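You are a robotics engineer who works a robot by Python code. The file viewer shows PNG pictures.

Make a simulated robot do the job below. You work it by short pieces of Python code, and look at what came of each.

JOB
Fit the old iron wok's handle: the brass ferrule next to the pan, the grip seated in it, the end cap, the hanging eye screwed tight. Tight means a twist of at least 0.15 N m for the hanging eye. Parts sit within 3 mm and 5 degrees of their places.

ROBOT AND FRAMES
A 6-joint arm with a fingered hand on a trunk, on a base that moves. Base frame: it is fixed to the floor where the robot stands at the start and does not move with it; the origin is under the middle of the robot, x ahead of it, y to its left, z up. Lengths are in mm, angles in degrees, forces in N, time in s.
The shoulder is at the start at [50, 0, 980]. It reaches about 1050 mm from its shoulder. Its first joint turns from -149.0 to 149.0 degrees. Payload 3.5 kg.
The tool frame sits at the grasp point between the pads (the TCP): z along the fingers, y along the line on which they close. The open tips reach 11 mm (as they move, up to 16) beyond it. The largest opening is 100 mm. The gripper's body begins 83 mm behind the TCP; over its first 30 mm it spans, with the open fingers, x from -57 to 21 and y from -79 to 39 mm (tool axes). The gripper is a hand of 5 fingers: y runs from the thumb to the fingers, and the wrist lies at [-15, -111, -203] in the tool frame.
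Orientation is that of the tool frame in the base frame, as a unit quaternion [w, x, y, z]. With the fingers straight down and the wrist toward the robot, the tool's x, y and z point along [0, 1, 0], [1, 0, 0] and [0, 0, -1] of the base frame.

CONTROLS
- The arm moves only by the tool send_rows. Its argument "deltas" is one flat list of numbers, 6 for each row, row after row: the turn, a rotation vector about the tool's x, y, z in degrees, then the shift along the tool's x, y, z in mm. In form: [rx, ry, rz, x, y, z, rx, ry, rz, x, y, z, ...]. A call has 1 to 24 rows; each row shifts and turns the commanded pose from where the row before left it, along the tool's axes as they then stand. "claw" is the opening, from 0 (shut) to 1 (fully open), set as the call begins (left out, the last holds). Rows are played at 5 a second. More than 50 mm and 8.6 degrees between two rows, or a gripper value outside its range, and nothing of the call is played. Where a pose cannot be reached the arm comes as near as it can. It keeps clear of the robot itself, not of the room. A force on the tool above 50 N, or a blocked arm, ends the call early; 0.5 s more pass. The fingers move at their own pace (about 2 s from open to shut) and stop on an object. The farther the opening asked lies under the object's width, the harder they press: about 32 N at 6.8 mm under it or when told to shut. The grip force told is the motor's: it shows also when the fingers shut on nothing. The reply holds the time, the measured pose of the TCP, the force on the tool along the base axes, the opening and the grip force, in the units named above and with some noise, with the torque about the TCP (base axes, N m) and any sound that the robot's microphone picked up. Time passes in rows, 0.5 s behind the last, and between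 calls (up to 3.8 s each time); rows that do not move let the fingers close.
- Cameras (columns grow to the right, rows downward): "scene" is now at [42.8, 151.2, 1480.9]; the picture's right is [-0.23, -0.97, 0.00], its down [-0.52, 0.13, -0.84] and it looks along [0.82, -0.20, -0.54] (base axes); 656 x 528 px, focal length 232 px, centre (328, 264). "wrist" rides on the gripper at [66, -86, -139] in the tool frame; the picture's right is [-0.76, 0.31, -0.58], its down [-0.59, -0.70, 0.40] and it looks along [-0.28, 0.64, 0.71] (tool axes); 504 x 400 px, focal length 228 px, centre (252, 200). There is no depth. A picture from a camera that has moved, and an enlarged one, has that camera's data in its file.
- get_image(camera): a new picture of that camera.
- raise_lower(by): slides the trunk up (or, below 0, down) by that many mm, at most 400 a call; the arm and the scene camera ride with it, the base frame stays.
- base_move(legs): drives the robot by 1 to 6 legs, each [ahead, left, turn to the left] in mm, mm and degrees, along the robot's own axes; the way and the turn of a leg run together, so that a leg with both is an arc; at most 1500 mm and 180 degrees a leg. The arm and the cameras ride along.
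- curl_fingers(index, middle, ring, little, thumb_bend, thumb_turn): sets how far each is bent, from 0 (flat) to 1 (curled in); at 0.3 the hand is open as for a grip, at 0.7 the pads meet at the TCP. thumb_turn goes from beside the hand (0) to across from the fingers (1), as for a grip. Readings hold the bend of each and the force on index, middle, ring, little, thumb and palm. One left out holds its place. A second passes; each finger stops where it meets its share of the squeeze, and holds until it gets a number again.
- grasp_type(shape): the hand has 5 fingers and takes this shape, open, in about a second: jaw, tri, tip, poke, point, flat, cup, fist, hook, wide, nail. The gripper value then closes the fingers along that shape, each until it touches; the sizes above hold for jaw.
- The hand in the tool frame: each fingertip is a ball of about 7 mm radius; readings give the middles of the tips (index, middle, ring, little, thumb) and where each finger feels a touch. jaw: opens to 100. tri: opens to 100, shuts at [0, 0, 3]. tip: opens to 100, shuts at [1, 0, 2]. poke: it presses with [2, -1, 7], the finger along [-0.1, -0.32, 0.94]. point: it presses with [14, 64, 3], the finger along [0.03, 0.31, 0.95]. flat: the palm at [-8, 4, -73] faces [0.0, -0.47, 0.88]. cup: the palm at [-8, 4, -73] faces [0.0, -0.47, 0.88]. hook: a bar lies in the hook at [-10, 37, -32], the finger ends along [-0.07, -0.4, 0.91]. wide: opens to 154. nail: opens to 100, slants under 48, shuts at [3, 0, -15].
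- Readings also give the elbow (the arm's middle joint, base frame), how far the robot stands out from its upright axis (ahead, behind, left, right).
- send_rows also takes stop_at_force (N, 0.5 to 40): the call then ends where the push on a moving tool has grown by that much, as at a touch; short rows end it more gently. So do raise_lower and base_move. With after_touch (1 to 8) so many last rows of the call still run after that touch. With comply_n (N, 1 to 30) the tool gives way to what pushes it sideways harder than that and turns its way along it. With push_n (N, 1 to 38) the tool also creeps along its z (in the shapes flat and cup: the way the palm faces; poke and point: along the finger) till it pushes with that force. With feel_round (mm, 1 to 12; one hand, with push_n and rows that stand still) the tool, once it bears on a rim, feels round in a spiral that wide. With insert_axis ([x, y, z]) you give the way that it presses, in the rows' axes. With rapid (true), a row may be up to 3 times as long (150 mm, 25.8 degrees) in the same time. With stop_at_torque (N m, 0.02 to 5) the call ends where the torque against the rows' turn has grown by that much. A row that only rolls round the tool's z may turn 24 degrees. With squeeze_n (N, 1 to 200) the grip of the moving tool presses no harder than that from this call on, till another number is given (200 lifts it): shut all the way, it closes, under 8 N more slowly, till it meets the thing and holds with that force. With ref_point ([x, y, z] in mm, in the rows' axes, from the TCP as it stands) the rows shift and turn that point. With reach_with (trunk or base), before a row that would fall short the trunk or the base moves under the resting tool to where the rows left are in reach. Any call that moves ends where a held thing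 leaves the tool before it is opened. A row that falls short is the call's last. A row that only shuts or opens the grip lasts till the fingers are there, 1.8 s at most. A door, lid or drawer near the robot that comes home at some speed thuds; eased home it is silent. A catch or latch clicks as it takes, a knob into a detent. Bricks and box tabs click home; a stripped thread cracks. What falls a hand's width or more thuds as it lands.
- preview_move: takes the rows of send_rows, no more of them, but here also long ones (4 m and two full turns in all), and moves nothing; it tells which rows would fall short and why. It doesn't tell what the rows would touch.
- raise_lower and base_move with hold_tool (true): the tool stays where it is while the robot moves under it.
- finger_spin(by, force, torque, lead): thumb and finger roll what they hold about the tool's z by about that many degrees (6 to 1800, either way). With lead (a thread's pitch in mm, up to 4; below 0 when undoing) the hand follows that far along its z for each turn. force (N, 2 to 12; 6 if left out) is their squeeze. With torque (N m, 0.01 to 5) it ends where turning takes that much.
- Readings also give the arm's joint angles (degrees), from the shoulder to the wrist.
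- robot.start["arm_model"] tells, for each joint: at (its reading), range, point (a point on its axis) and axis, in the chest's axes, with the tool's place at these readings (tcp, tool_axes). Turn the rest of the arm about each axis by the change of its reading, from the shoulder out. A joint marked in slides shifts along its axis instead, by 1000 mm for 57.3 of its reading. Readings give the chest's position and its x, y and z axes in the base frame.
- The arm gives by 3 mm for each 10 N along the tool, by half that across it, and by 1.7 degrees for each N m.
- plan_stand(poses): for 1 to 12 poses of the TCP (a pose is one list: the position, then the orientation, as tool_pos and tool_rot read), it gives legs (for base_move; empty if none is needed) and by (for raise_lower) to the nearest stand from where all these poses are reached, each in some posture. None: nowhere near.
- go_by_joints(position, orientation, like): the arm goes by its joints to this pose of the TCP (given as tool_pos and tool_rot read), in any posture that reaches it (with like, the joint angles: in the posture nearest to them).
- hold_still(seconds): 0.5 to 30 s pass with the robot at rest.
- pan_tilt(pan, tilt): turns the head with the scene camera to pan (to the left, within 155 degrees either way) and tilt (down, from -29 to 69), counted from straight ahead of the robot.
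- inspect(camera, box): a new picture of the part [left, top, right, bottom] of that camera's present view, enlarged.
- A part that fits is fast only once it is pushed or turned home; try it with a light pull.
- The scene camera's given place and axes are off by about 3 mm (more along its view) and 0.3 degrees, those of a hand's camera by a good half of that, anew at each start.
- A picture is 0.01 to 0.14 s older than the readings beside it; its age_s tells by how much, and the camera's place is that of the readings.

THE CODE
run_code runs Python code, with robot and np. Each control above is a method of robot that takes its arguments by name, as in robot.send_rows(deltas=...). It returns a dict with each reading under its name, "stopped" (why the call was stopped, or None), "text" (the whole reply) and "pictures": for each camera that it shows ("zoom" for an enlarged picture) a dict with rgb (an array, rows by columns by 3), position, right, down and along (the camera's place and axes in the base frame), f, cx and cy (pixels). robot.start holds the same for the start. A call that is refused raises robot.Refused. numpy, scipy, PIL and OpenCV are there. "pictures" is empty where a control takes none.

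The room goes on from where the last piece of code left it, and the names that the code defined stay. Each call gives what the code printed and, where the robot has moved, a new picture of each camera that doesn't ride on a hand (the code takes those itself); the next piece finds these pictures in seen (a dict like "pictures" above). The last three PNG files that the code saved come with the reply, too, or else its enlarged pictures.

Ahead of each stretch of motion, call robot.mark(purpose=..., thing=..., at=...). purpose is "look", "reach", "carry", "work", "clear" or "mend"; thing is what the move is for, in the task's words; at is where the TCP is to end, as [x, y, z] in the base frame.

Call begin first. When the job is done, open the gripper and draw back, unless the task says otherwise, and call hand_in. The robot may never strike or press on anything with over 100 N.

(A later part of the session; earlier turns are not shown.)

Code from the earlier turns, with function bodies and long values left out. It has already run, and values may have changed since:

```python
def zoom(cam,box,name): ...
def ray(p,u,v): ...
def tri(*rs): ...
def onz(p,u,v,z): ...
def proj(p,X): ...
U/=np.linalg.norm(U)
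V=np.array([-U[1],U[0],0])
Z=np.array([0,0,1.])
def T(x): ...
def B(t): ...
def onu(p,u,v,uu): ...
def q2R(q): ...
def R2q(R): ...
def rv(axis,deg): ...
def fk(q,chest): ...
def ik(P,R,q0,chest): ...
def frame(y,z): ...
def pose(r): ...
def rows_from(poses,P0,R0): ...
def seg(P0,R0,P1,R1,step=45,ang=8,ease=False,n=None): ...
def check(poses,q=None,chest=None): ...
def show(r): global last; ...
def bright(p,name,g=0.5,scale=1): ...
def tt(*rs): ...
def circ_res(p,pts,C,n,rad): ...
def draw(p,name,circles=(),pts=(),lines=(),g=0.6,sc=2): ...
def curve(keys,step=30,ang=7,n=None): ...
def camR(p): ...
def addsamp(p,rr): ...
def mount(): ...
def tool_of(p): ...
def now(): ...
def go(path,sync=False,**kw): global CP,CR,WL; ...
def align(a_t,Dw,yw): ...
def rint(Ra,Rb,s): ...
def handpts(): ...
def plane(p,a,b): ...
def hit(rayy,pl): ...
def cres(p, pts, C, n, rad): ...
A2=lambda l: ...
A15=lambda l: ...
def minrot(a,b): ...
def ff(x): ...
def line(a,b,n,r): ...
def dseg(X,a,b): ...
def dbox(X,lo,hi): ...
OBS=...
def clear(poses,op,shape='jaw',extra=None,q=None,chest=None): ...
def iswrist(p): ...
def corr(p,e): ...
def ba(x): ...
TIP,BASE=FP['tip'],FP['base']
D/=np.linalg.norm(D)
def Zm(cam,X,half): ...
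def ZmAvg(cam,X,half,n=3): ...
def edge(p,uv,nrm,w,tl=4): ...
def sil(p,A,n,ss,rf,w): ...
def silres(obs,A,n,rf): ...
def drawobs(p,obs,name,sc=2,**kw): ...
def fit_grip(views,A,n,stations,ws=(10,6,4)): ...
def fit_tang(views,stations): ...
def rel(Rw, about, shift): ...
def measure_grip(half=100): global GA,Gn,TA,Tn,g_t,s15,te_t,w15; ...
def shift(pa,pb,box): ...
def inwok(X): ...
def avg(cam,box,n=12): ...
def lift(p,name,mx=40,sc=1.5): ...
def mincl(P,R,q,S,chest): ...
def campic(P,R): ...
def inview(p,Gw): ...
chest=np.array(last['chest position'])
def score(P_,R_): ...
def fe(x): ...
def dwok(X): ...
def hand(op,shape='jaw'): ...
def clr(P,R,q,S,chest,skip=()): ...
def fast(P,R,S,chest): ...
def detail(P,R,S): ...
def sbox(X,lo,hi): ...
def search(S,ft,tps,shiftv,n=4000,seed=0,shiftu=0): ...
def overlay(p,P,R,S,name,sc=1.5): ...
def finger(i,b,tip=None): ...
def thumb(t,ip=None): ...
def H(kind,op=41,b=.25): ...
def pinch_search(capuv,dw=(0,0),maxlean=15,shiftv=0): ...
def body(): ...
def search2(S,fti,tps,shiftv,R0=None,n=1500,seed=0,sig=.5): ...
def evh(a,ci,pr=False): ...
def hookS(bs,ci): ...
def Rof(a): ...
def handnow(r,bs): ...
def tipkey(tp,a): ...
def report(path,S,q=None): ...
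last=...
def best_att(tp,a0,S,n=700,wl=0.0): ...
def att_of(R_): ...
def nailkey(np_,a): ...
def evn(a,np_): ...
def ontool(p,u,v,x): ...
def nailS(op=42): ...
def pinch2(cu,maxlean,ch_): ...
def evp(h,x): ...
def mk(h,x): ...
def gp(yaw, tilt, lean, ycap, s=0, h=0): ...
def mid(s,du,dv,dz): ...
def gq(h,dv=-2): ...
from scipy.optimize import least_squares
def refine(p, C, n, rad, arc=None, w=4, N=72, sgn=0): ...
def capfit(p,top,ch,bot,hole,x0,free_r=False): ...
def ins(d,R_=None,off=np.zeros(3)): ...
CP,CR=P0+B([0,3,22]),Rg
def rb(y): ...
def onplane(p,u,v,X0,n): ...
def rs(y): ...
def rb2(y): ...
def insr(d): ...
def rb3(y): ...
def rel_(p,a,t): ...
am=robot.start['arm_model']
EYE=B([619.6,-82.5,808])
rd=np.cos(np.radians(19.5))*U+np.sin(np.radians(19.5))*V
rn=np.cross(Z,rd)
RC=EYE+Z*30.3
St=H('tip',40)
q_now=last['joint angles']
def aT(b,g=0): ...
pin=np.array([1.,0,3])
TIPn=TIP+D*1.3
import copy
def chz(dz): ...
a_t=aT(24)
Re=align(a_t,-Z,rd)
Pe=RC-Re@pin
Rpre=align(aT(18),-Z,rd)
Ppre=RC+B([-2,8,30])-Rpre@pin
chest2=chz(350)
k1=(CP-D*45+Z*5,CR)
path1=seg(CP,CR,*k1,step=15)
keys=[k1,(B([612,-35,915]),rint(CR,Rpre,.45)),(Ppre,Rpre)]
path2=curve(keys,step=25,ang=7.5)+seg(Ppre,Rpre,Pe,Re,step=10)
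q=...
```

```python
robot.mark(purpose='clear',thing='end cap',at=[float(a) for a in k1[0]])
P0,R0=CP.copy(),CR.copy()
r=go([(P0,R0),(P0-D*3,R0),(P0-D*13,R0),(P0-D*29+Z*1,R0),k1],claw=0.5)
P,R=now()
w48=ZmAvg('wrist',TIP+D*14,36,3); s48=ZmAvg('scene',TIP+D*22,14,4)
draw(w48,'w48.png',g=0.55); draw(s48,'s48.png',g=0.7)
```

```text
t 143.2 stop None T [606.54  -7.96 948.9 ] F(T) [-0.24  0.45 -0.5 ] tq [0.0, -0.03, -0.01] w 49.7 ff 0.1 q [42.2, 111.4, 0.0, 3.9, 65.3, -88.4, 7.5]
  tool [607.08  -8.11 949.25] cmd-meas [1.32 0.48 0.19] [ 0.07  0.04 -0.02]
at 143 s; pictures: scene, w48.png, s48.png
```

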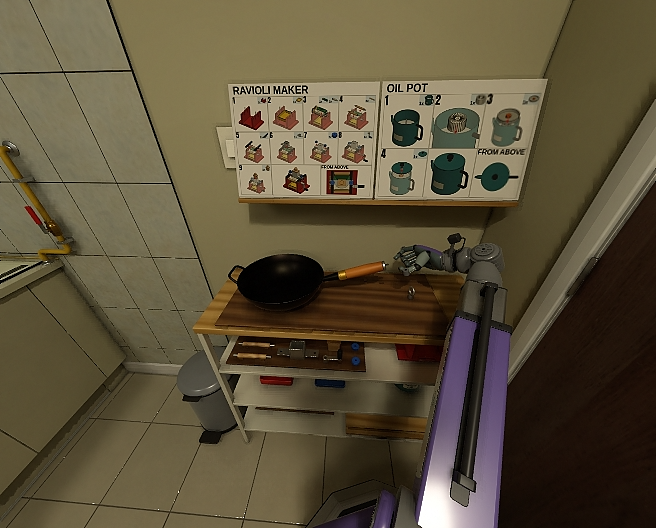

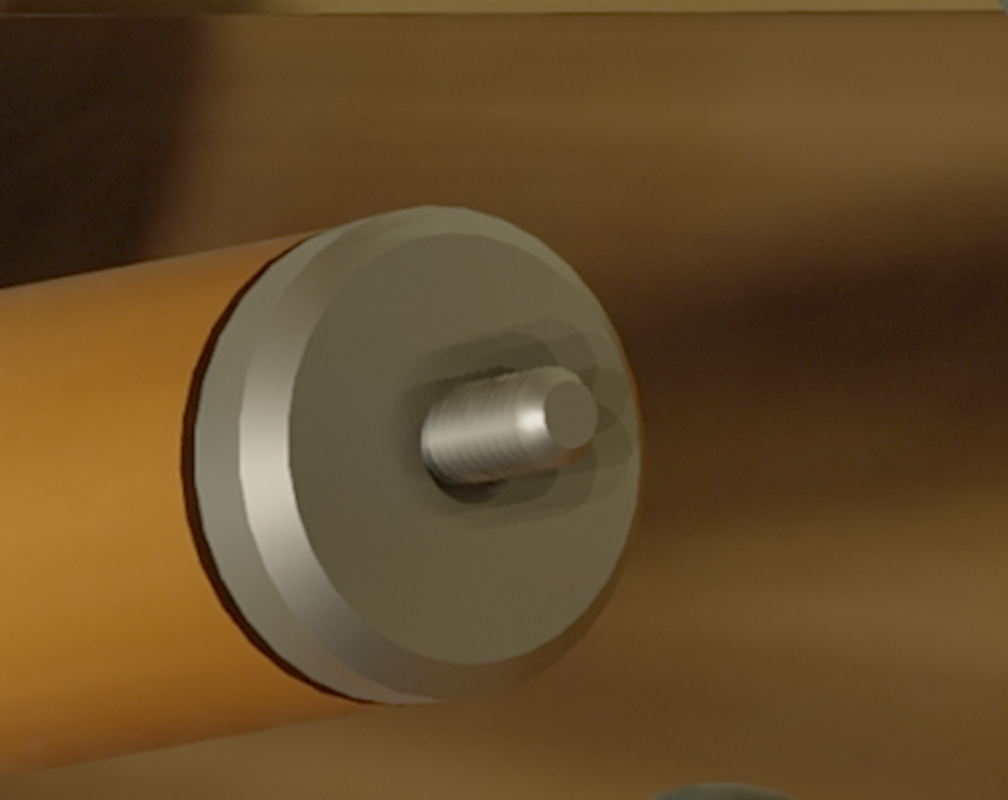

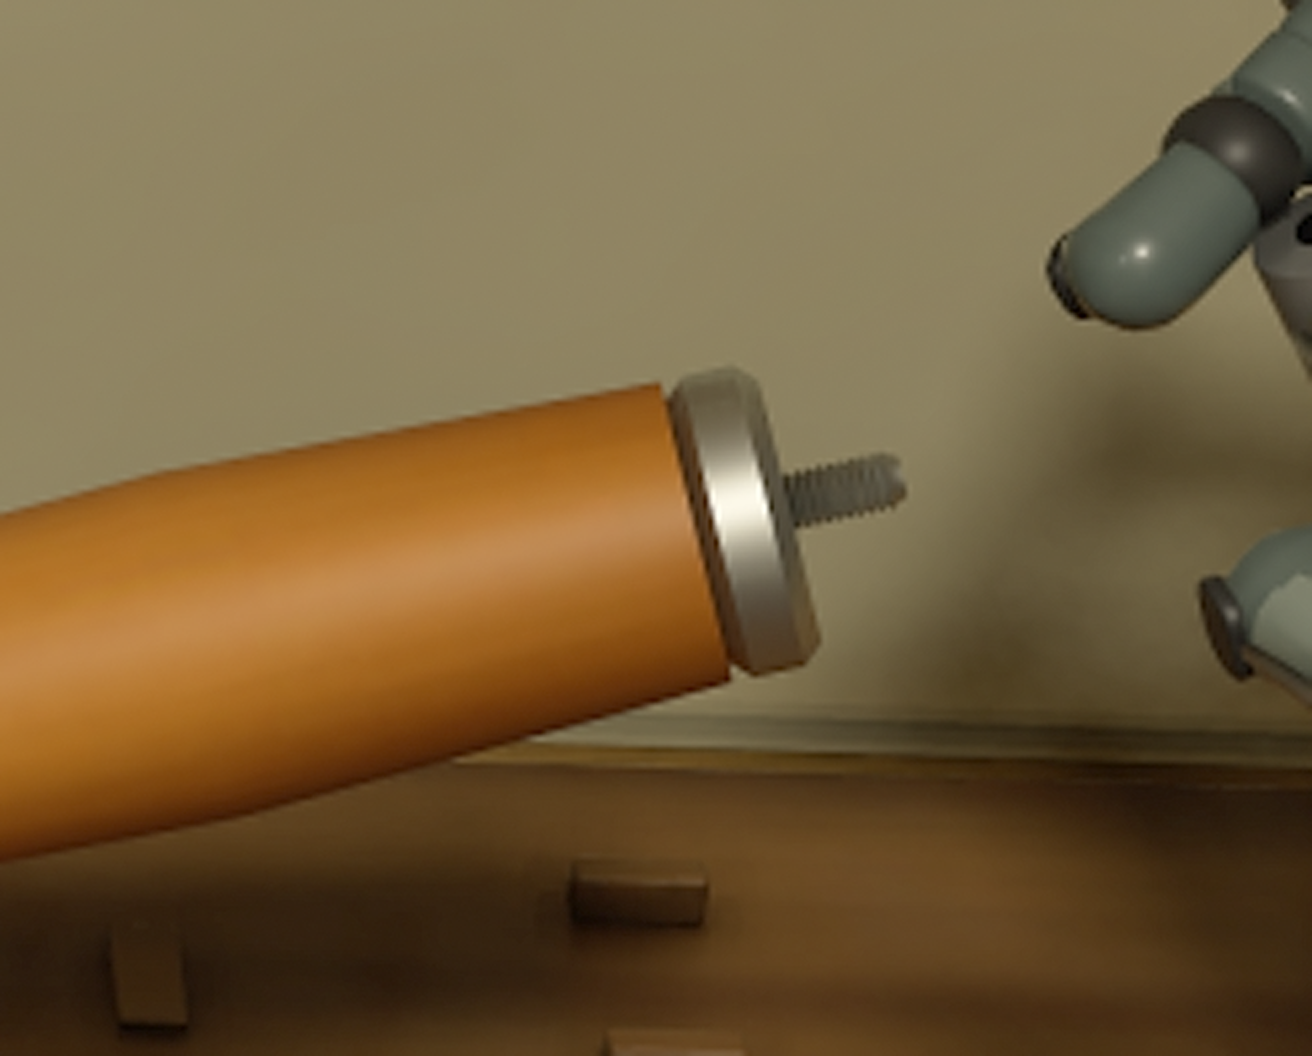

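```python
tipS=onplane(s48,905/2,478/2,TIP,U); print('tip scene',T(tipS),'tri',tt(ray(s48,905/2,478/2),ray(w48,570/2,414/2)))
robot.mark(purpose='reach',thing='hanging eye',at=[float(a) for a in Pe])
r=show(robot.grasp_type(shape='tip'))
r=show(robot.raise_lower(by=350,hold_tool=True))
print(last['chest position'],last['trunk travel left (down, up)'])
chest=np.array(last['chest position'],float)
CP,CR=now();print(T(CP))
keys=[(CP,CR),(B([612,-35,915]),rint(CR,Rpre,.45)),(Ppre,Rpre)]
path2=curve(keys,step=25,ang=7.5)
report(path2,H('tip',70))
```

```text
tip scene [611.87   8.41 944.98] tri (array([608.29,   9.9 , 948.52]), array([1.21, 1.21]))
t 144.1 stop None T [606.71  -7.49 948.4 ] F(T) [ 0.44 -0.07  0.2 ] tq [-0.02, -0.01, 0.0] w 98.6 ff 0.1 q [42.2, 111.3, 0.0, 3.9, 65.3, -88.4, 7.5]
t 149.6 stop None T [606.4   -8.21 948.4 ] F(T) [ 0.13  0.25 -0.4 ] tq [-0.02, 0.0, 0.0] w 99.7 ff 0.1 q [42.3, 73.6, 0.0, 3.0, 71.0, -73.9, -27.9]
[0.8, 0.4, 1179.1] [-675.0, 35.0]
[606.9   -9.4  947.56]
[649.  -6. 938.] [ 42.   75.    3.2  65.  -74.  -29. ] {}
[650. -10. 929.] [ 41.   77.    3.4  59.  -74.  -29. ] {}
[651. -15. 921.] [ 40.   78.    3.6  53.  -73.  -30. ] {}
[651. -20. 912.] [ 39.   80.    3.7  47.  -73.  -31. ] {}
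[652. -25. 903.] [ 37.   81.    3.9  41.  -72.  -32. ] {}
[653. -32. 894.] [ 36.  81.   4.  35. -71. -33.] {}
[653. -38. 884.] [ 34.  82.   4.  29. -70. -34.] {}
[654. -45. 874.] [ 33.   82.    4.1  23.  -69.  -34. ] {}
[654. -53. 864.] [ 31.   82.    4.2  17.  -67.  -35. ] {}
[655. -61. 854.] [ 29.   82.    4.2  11.  -66.  -35. ] {'eye': 19}
at 150 s; pictures: scene
```

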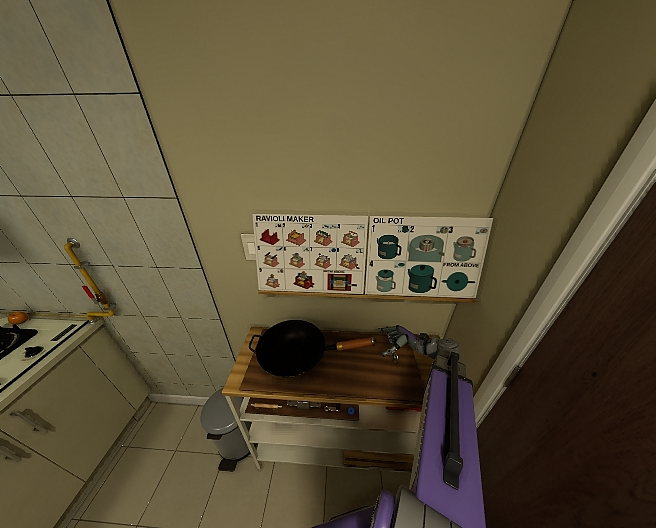

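```python
r=go(path2,claw=0.48)
P,R=now();print(last['fingertips'])
w49=ZmAvg('wrist',RC+Z*5,55,3); s49=ZmAvg('scene',RC+Z*10,16,4)
tipsW=[P+R@np.array(last['fingertips'][0]),P+R@np.array(last['fingertips'][4])]
cc=[(EYE,Z,11),(EYE+Z*14.5,Z,8),(RC,rn,12.75)]
draw(w49,'w49.png',circles=cc,pts=tipsW,g=0.55); draw(s49,'s49.png',circles=cc,pts=tipsW,g=0.6,sc=1.5)
```

```text
t 152.1 stop None T [620.84 -73.87 871.8 ] F(T) [ 0.85 -0.37  0.  ] tq [0.02, -0.01, 0.0] w 49.8 ff 0.0 q [29.5, 81.7, 0.0, 4.4, 10.9, -66.2, -35.0]
  tool [619.64 -73.29 872.35] cmd-meas [-0.83 -1.85 -1.2 ] [-0.28 -0.18  0.29]
[[-0.1, 30.4, 4.4], [-8.7, -10.7, -31.5], [-24.5, -17.2, -40.3], [-34.1, -16.1, -49.3], [0.1, -32.2, 3.7]]
at 152 s; pictures: scene, w49.png, s49.png
```

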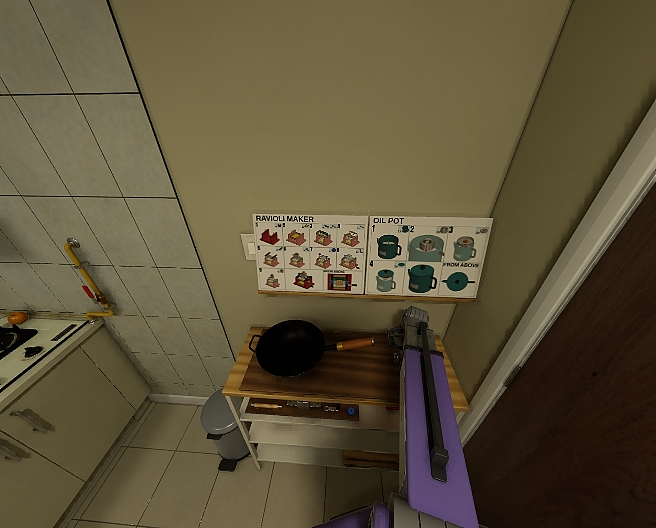

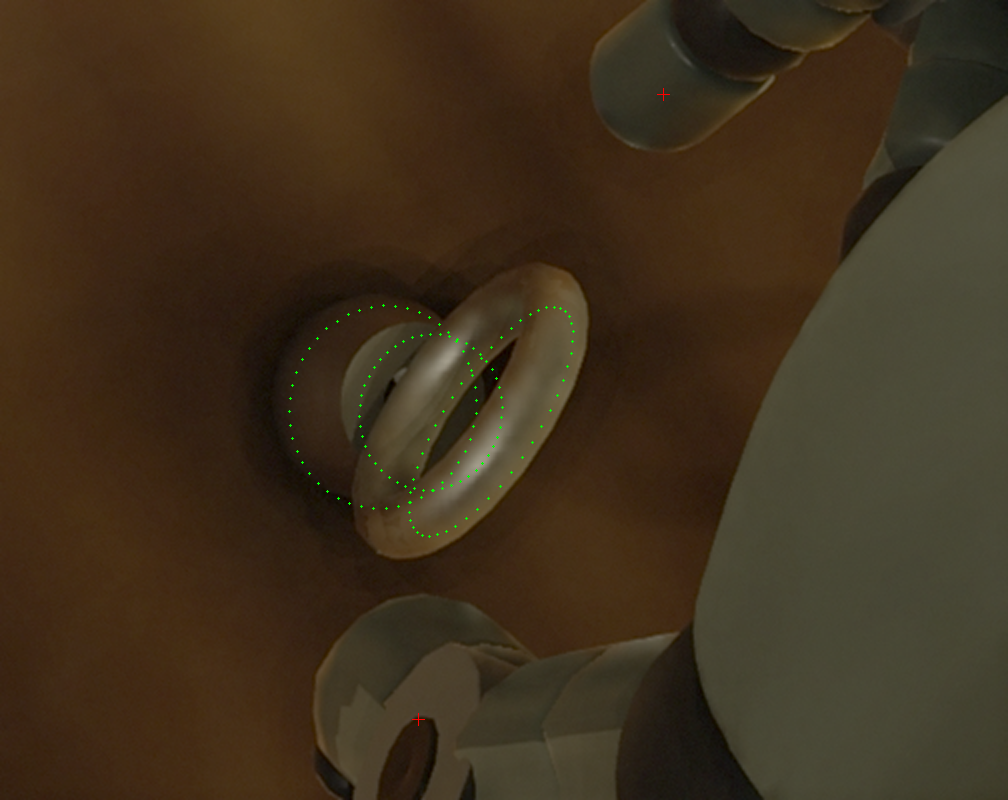

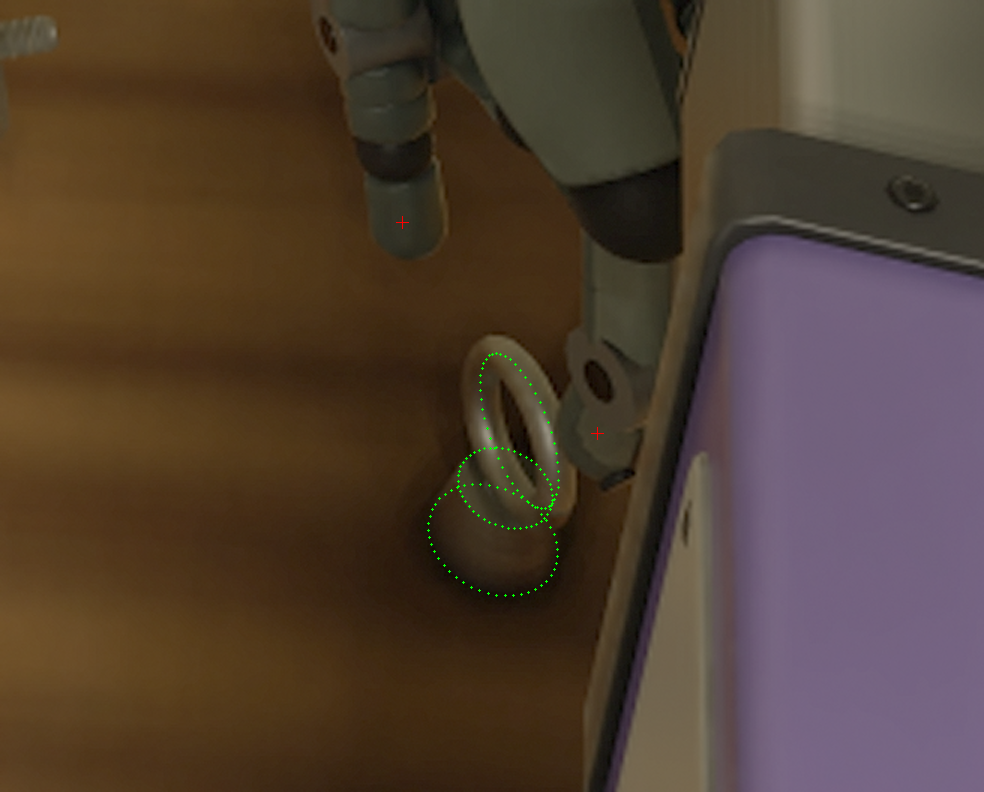

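```python
def tres(p,pts,C,n,Rr,rt):
    n=n/np.linalg.norm(n);a=np.cross(n,[0.3,0.5,0.81]);a/=np.linalg.norm(a);b=np.cross(n,a)
    t=np.linspace(0,2*np.pi,721)[:,None];X=C+Rr*(a*np.cos(t)+b*np.sin(t))
    out=[]
    for q in pts:
        o,d=ray(p,*q);out.append(np.linalg.norm(np.cross(X-o,d),axis=1).min()-rt)
    return np.array(out)
draw(w49,'w49r.png',g=0.45)
w50=ZmAvg('wrist',RC-Z*6,26,6);draw(w50,'w50.png',g=0.45)
```

```text
at 152 s; pictures: w49r.png, w50.png
```

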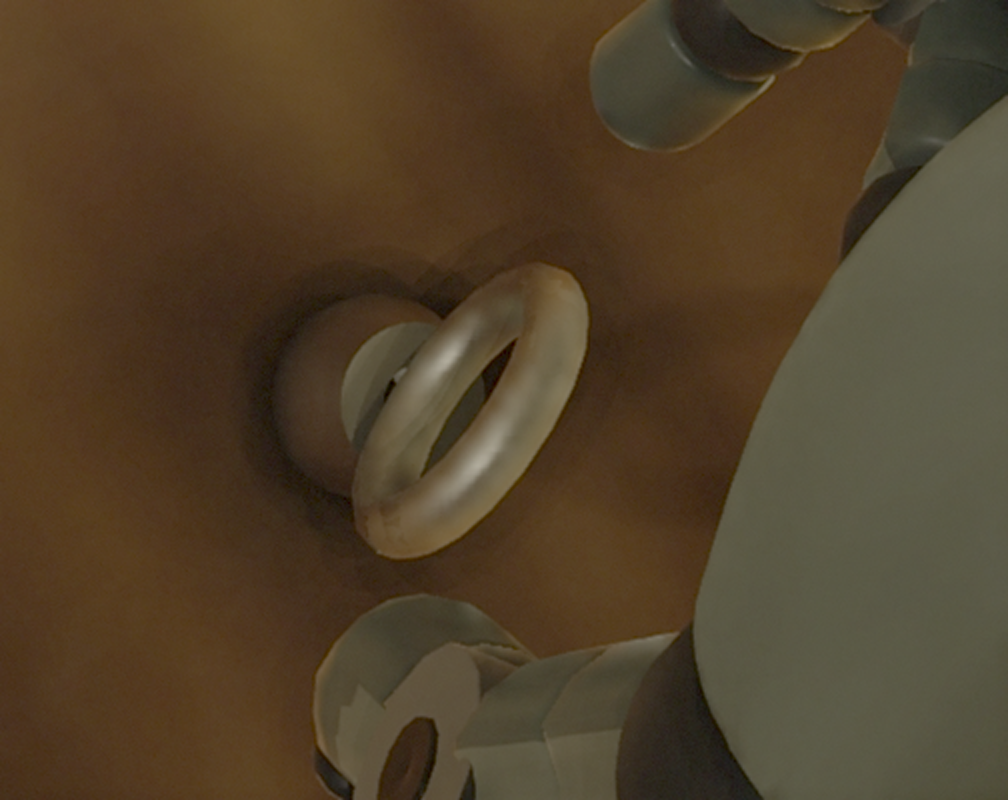

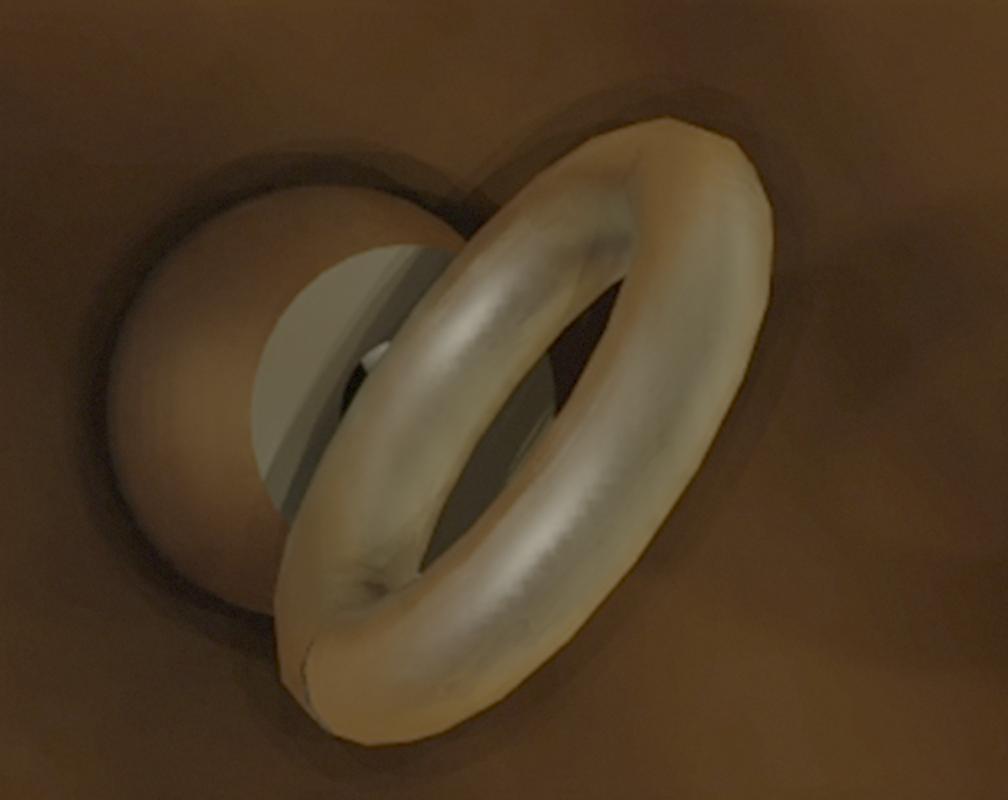

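```python
ringO=A2([(668,117),(735,145),(772,215),(768,300),(735,390),(690,480),(630,570),(565,645),(480,710),(420,740),(370,745),(320,728),(281,680),(274,600),(295,515),(340,420),(410,315),(470,240),(540,175),(600,137)])
ringI=A2([(600,297),(550,350),(490,430),(445,500),(470,525),(520,465),(575,390),(608,325)])
ntop=A2([(251,410),(262,350),(290,300),(340,260),(400,244),(262,475),(280,510),(552,385)])
nbase=A2([(108,400),(125,310),(175,240),(240,198),(320,184),(400,200),(450,226),(122,490),(165,560),(220,598)])
def re_(y):
    E=B([y[0],y[1],808]);d_=np.cos(y[2])*U+np.sin(y[2])*V;n=np.cross(Z,d_)
    return np.r_[tres(w50,np.r_[ringO,ringI],E+Z*y[3],n,y[4],y[5]),cres(w50,ntop,E+Z*y[6],Z,y[7]),cres(w50,nbase,E,Z,y[8])]
s=least_squares(re_,[619.6,-81.,np.radians(19.5),30.3,12.75,3.5,14.5,8,11],x_scale=[1,1,.05,1,.3,.3,1,.3,.3],diff_step=None,loss='soft_l1',f_scale=.15)
print(s.x.round(2),np.degrees(s.x[2]),np.sqrt(np.mean(s.fun**2)));eyeM=s.x.copy()
E_=B([s.x[0],s.x[1],808]);print('ring centre in tool',R.T@(E_+Z*s.x[3]-P))
```

```text
[619.15 -80.64   0.31  28.72  13.06   3.26  13.16   8.05  11.29] 17.7310659091155 0.09198084523006281
ring centre in tool [-6.92  8.37 34.72]
at 152 s; pictures: none, as the robot has not moved
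```

```python
rd=np.cos(np.radians(18))*U+np.sin(np.radians(18))*V; rn=np.cross(Z,rd)
pin=np.array([0.2,-0.8,3.7])
RCc=B([618.7,-83.2,836.3])
Re=align(a_t,-Z,rd);Pe=RCc-Re@pin
path=seg(CP,CR,Pe,Re,step=9)
r=go(path,claw=0.42)
P,R=now();print(last['fingertips'])
w51=ZmAvg('wrist',P+R@pin,42,4); s51=ZmAvg('scene',RC,14,4)
tipsW=[P+R@np.array(last['fingertips'][0]),P+R@np.array(last['fingertips'][4])]
draw(w51,'w51.png',circles=[(P+R@pin,R[:,0],13.06)],pts=tipsW,g=0.45); draw(s51,'s51.png',pts=tipsW,g=0.5,sc=1.5)
```

```text
t 153.2 stop None T [621.63 -80.85 839.7 ] F(T) [-0.47  0.17  0.  ] tq [0.0, -0.03, 0.01] w 42.7 ff 0.0 q [28.9, 79.2, 0.0, 5.9, 6.8, -68.1, -31.6]
  tool [620.91 -81.29 838.81] cmd-meas [-0.02 -1.41  0.55] [-0.24 -0.06 -0.18]
[[-0.1, 27.3, 4.6], [-9.3, -12.3, -32.0], [-24.5, -17.2, -40.3], [-34.1, -16.1, -49.3], [-0.4, -28.7, 3.1]]
at 153 s; pictures: scene, w51.png, s51.png
```

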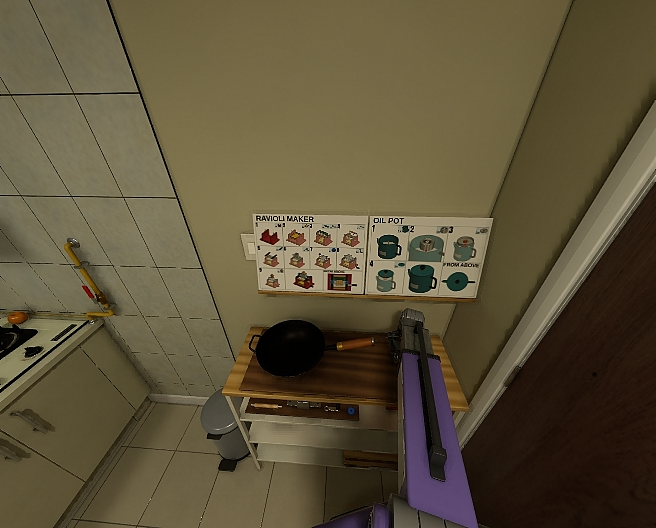

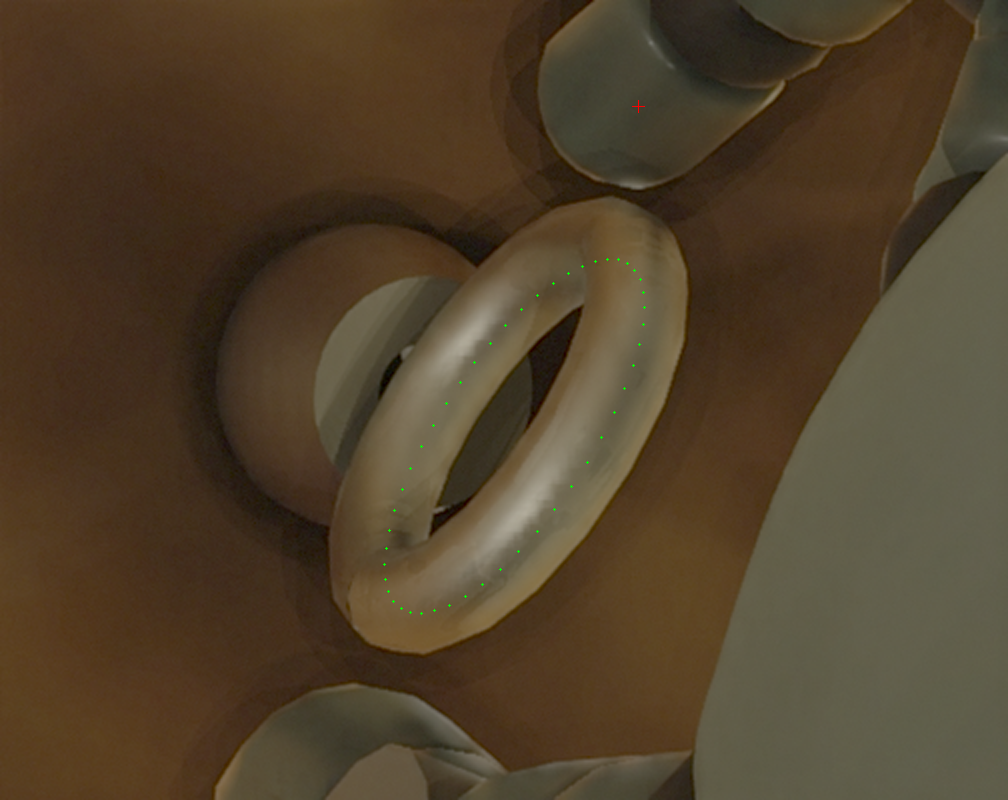

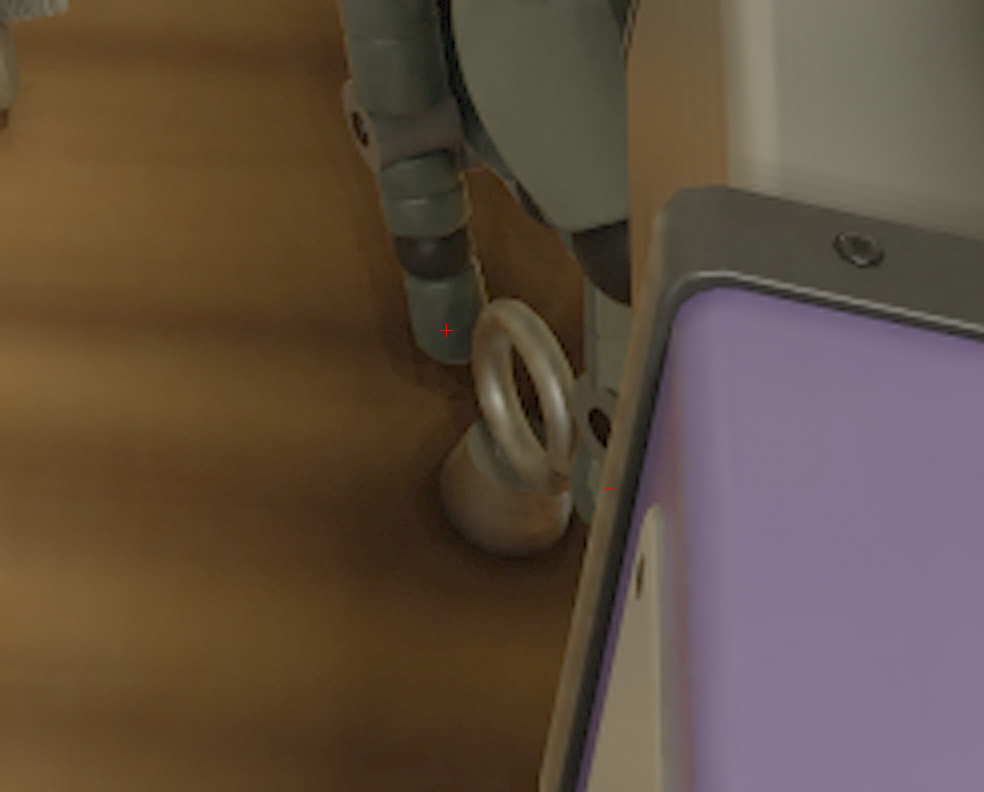

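```python
r=go([(CP,CR)]*2,claw=0,squeeze_n=8)
P,R=now();print(last['fingertips'],last['finger forces'])
w52=ZmAvg('wrist',P+R@pin,42,4); s52=ZmAvg('scene',RC,14,4)
tipsW=[P+R@np.array(last['fingertips'][0]),P+R@np.array(last['fingertips'][4])]
draw(w52,'w52.png',circles=[(P+R@pin,R[:,0],13.06)],pts=tipsW,g=0.45); draw(s52,'s52.png',pts=tipsW,g=0.5,sc=1.5)
```

```text
t 154.9 stop None T [621.5  -80.78 839.7 ] F(T) [0.13 0.25 0.  ] tq [0.01, 0.02, -0.01] w 26.4 ff 3.7 q [28.9, 79.2, 0.0, 5.9, 6.8, -68.0, -31.7]
  | mean force: [-0.08, -0.17, 0.06]
  | touch: [[1.7, 13.5, 3.5], -, -, -, [0.9, -16.5, 2.9]]
  tool [620.86 -81.26 838.87] cmd-meas [ 0.03 -1.44  0.49] [-0.19 -0.03 -0.17]
[[-0.6, 19.7, 4.8], [-8.0, -14.5, -40.4], [-23.8, -19.3, -48.1], [-30.9, -18.1, -57.6], [-0.7, -21.7, 3.1]] [4.8, 0.1, 0.0, 0.0, 4.9, 0.0]
at 155 s; pictures: scene, w52.png, s52.png
```

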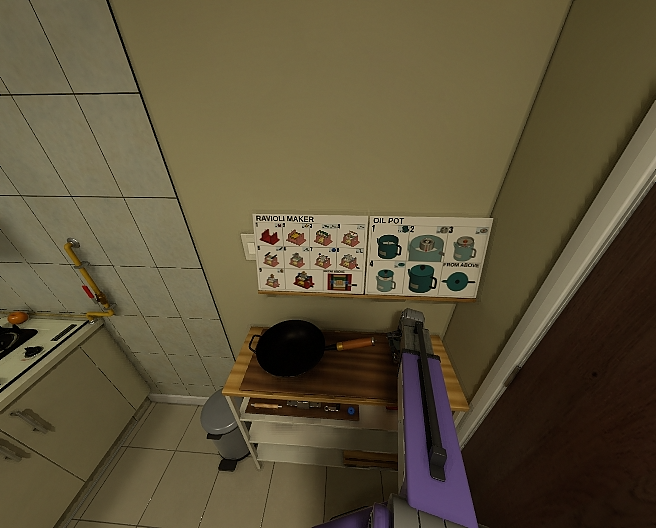

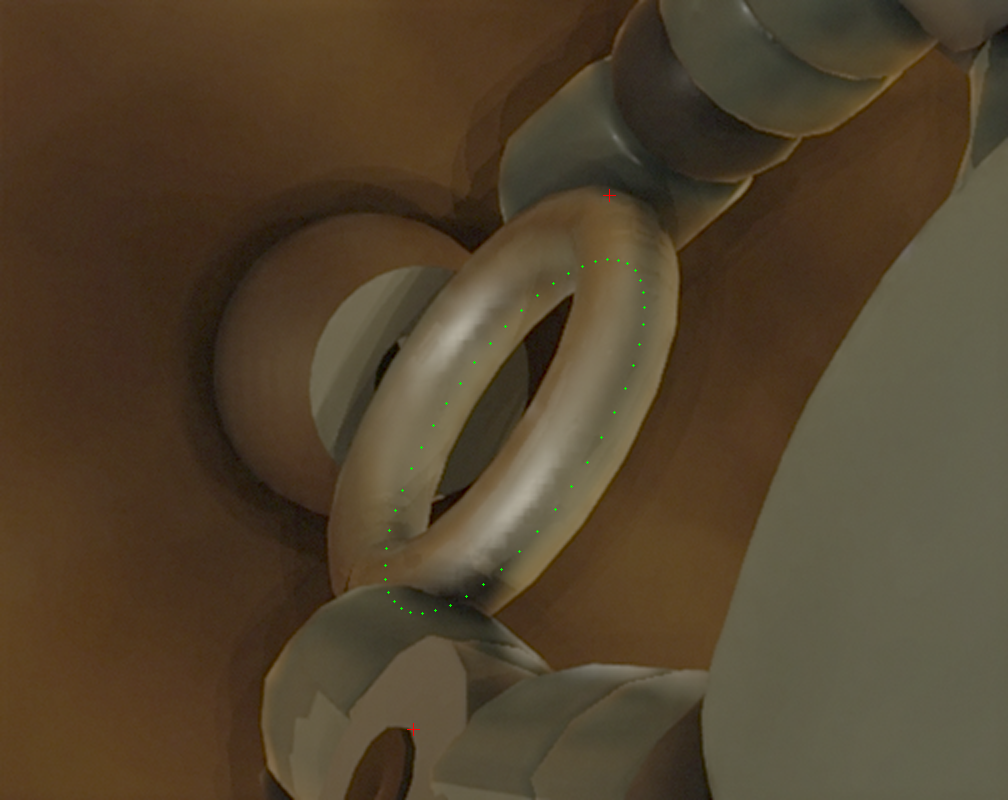

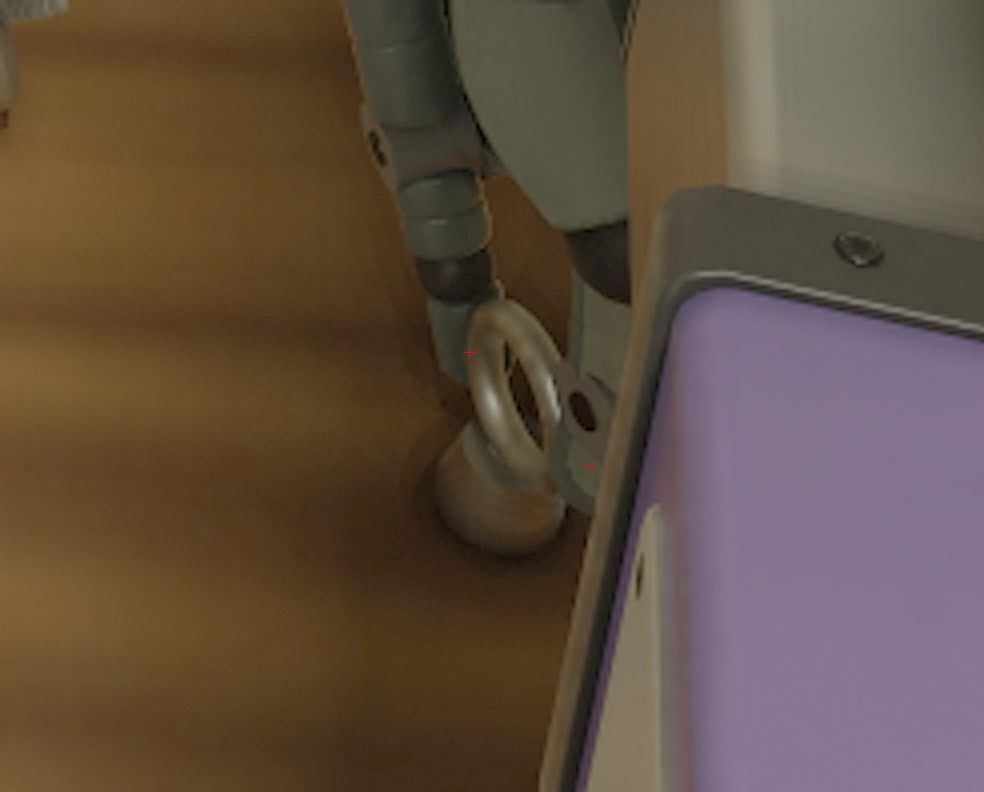

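```python
St=np.r_[H('tip',28),[list(pin+a_t*22)+[11]]]
TIP2=B([611.0,9.0,946.0])
R0_=align(a_t,D,U)
def scr(ph,d,pin_=None,R0=None,tip=None):
    R_=rv(D,ph)@(R0_ if R0 is None else R0)
    return ((TIP2 if tip is None else tip)+D*(d-28.7)-R_@(pin if pin_ is None else pin_),R_)
Pf,Rf=scr(-100,-24)
def kk(s,pos): R_=rint(CR,Rf,s);return (B(pos)-R_@pin,R_)
c0=T(CP+CR@pin)
keys=[(CP,CR),kk(.06,c0+[-1,-2,9]),kk(.35,[614,-88,885]),kk(.75,[611,-70,942]),(Pf,Rf)]
path=curve(keys,step=18,ang=7)
q=last['joint angles']
for P_,R_ in path:
    q,e=ik(P_,R_,q,chest);c=clr(P_,R_,q,St,chest,skip=('eye',))
    print(T(P_+R_@pin).round(),q.round(),{k_:round(v_) for k_,v_ in c.items() if v_<30})
for ph in range(-100,141,20):
    P_,R_=scr(ph,0);q,e=ik(P_,R_,q,chest);c=clr(P_,R_,q,St,chest,skip=('eye','tang'))
    print(ph,q.round(),{k_:round(v_) for k_,v_ in c.items() if v_<40})
```

```text
[618. -85. 846.] [ 31.  80.   0.   5.  13. -67. -40.] {'ledge': 21, 'board': 6}
[617. -86. 856.] [ 33.  80.   0.   5.  20. -68. -49.] {'ledge': 27, 'board': 15}
[616. -87. 865.] [ 35.  80.   0.   5.  26. -69. -57.] {'board': 25}
[615. -88. 874.] [ 37.  80.   0.   5.  33. -71. -65.] {}
[614. -88. 883.] [ 39.  80.   0.   5.  39. -74. -72.] {}
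[614. -87. 892.] [ 41.  80.   0.   5.  44. -77. -79.] {}
[613. -86. 902.] [ 43.  80.   0.   5.  49. -81. -85.] {}
[612. -83. 913.] [ 44.  80.   0.   6.  54. -86. -90.] {}
[612. -80. 923.] [ 44.  80.   0.   6.  58. -90. -95.] {'side': 29}
[611. -75. 932.] [ 45.  79.   0.   7.  62. -94. -99.] {'side': 21}
[611. -71. 940.] [  45.   79.    0.    8.   65.  -99. -103.] {'side': 15}
[611. -66. 947.] [  45.   78.    0.    8.   68. -103. -107.] {'side': 12, 'ledge': 29}
[611. -59. 953.] [  45.   78.    0.    9.   72. -108. -111.] {'side': 12, 'ledge': 26}
[611. -50. 958.] [  44.   77.    0.   10.   74. -112. -114.] {'tang': 24, 'side': 16, 'ledge': 26}
[611. -41. 962.] [  43.   76.    0.   11.   77. -116. -118.] {'tang': 15, 'side': 23}
-100 [  41.   75.    0.   10.   77. -114. -118.] {'ledge': 38, 'grip': 16}
-80 [  41.   75.    0.   10.   79. -110.  -99.] {'grip': 16}
-60 [  42.   74.    0.   10.   78. -106.  -80.] {'grip': 16}
-40 [  42.   74.    0.    9.   77. -102.  -61.] {'grip': 16}
-20 [ 42.  74.   0.   9.  74. -98. -42.] {'grip': 16}
0 [ 42.  75.   0.   8.  70. -96. -23.] {'grip': 16}
20 [ 42.  75.   0.   8.  65. -95.  -3.] {'ledge': 35, 'grip': 16}
40 [ 42.  76.   0.   8.  61. -96.  17.] {'ledge': 24, 'grip': 16}
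60 [ 42.  76.   0.   8.  57. -98.  36.] {'ledge': 33, 'grip': 16}
80 [  42.   77.    0.    8.   54. -102.   56.] {'ledge': 34, 'grip': 16}
100 [  41.   77.    0.    8.   53. -106.   76.] {'ledge': 27, 'grip': 16}
120 [  41.   78.    0.    8.   53. -110.   96.] {'ledge': 20, 'grip': 16}
140 [  41.   78.    0.    9.   54. -114.  116.] {'ledge': 15, 'grip': 16}
at 155 s; pictures: none, as the robot has not moved
```

```python
Pf,Rf=scr(-85,-22)
keys=[(CP,CR),kk(.06,c0+[-1,-1,9]),kk(.35,[614,-74,884]),kk(.75,[611,-52,938]),(Pf,Rf)]
path=curve(keys,step=15,ang=6)
q=last['joint angles'];mn={};j6=0
for P_,R_ in path:
    q,e=ik(P_,R_,q,chest);c=clr(P_,R_,q,St,chest,skip=('eye','board'));j6=min(j6,q[5])
    for k_,v_ in c.items(): mn[k_]=min(mn.get(k_,999),v_)
print(len(path),j6,{k_:round(v_) for k_,v_ in mn.items()})
if min(mn.values())>11 and j6>-114:
    robot.mark(purpose='carry',thing='hanging eye',at=[float(a) for a in scr(-85,0)[0]])
    r=go(path)
    P,R=now();print(last['fingertips'],last['finger forces'])
    w53=ZmAvg('wrist',P+R@(pin+a_t*30),38,5); s53=ZmAvg('scene',TIP2-D*18,11,6)
    draw(w53,'w53.png',g=0.5); draw(s53,'s53.png',g=0.6,sc=2)
```

```text
16 -112.70567608475432 {'tang': 13, 'ferr': 152, 'wall': 83, 'side': 23, 'ledge': 19, 'wok': 225, 'helper': 492, 'bin': 771, 'grip': 38, 'base': 513}
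t 157.0 stop stopped in row 8: the held thing left the tool; the commanded pose is now the measured one T [615.67 -71.69 894.8 ] F(T) [0.29 0.09 0.5 ] tq [0.0, 0.05, -0.01] w 0.9 ff 0.1 q [39.6, 80.2, 0.0, 5.3, 43.2, -78.0, -71.7]
  | stopped in row 8: the held thing left the tool; the commanded pose is now the measured one
  tool [613.76 -71.9  895.14] cmd-meas [0. 0. 0.] [0. 0. 0.]
[[2.4, 4.4, 1.0], [-7.3, -12.2, -32.5], [-23.9, -17.8, -40.9], [-33.6, -16.0, -48.6], [0.5, -12.8, 3.0]] [0.1, 0.0, 0.0, 0.0, 0.0, 0.0]
at 157 s; pictures: scene, w53.png, s53.png
```

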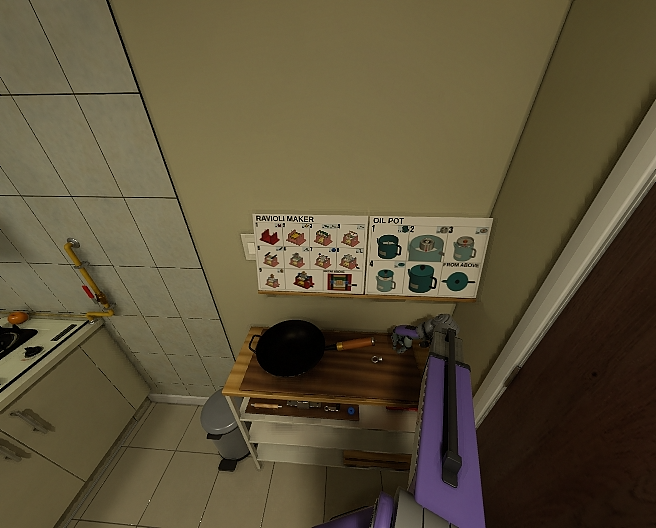

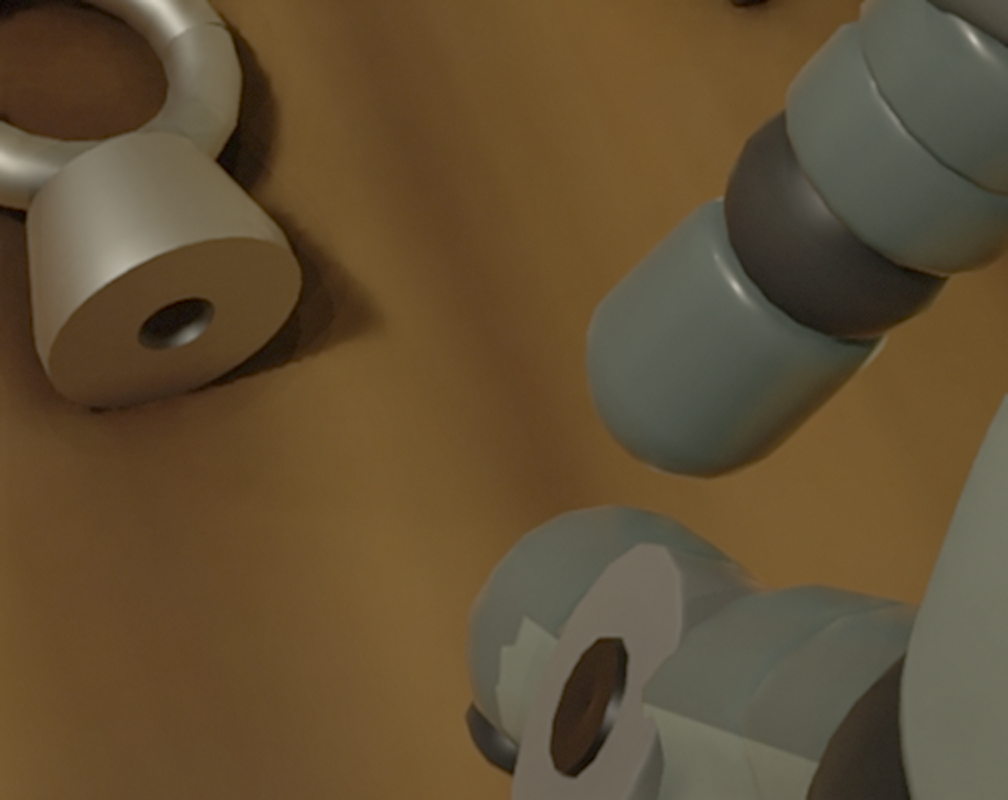

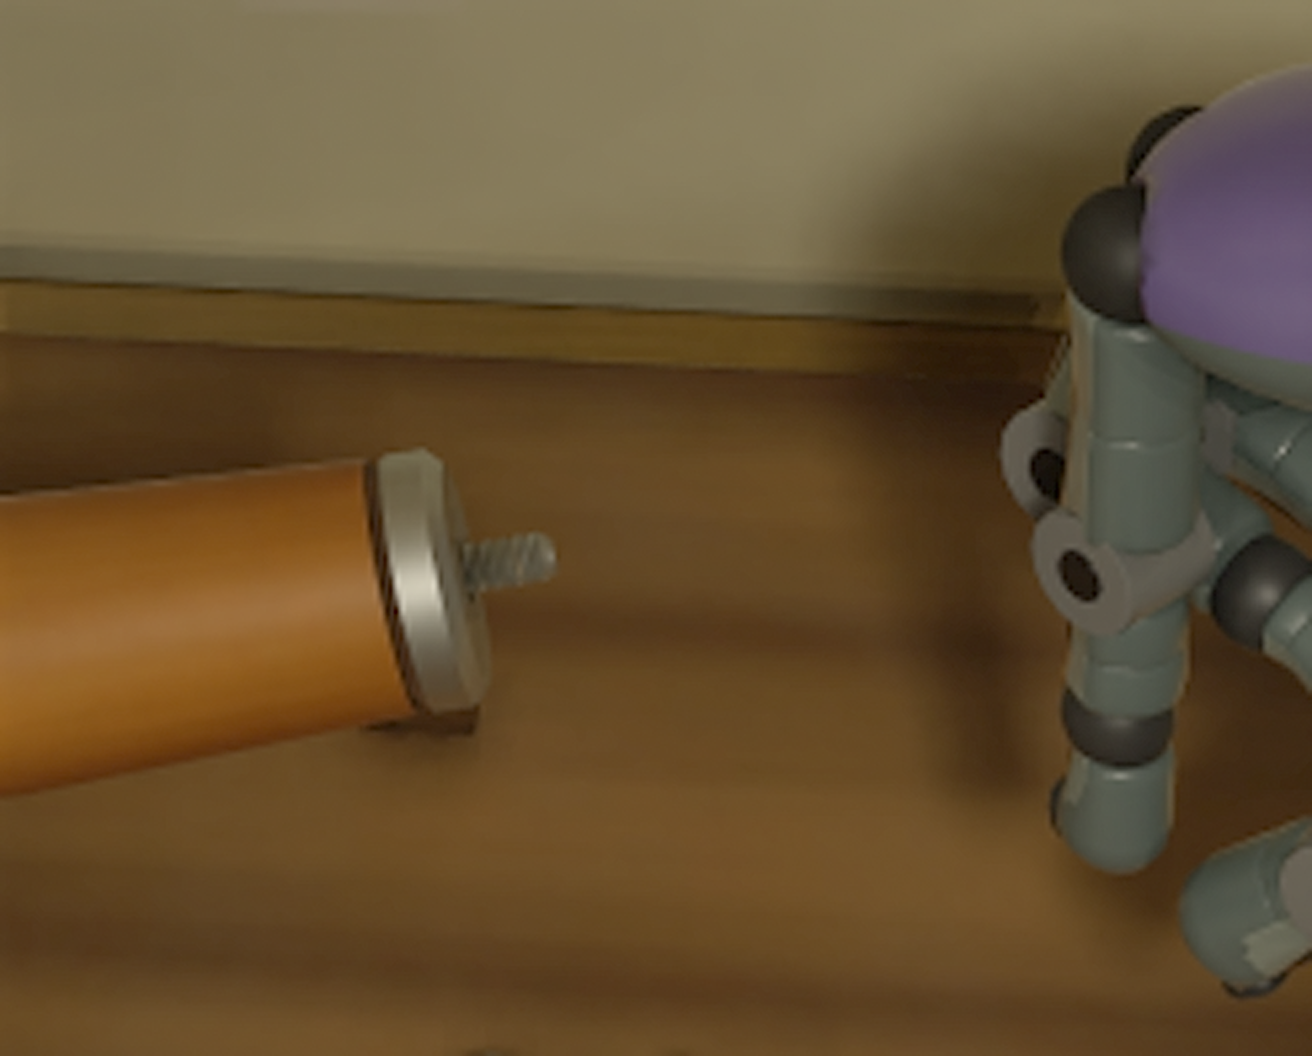

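```python
X=onz(w53,150/2,220/2,818);print(T(X))
w54=ZmAvg('wrist',X+B([0,10,0]),34,5); s54=ZmAvg('scene',X+B([0,10,0]),10,6)
draw(w54,'w54.png',g=0.55); draw(s54,'s54.png',g=0.6,sc=1.5)
```

```text
[620.16 -14.74 818.  ]
at 157 s; pictures: w54.png, s54.png
```

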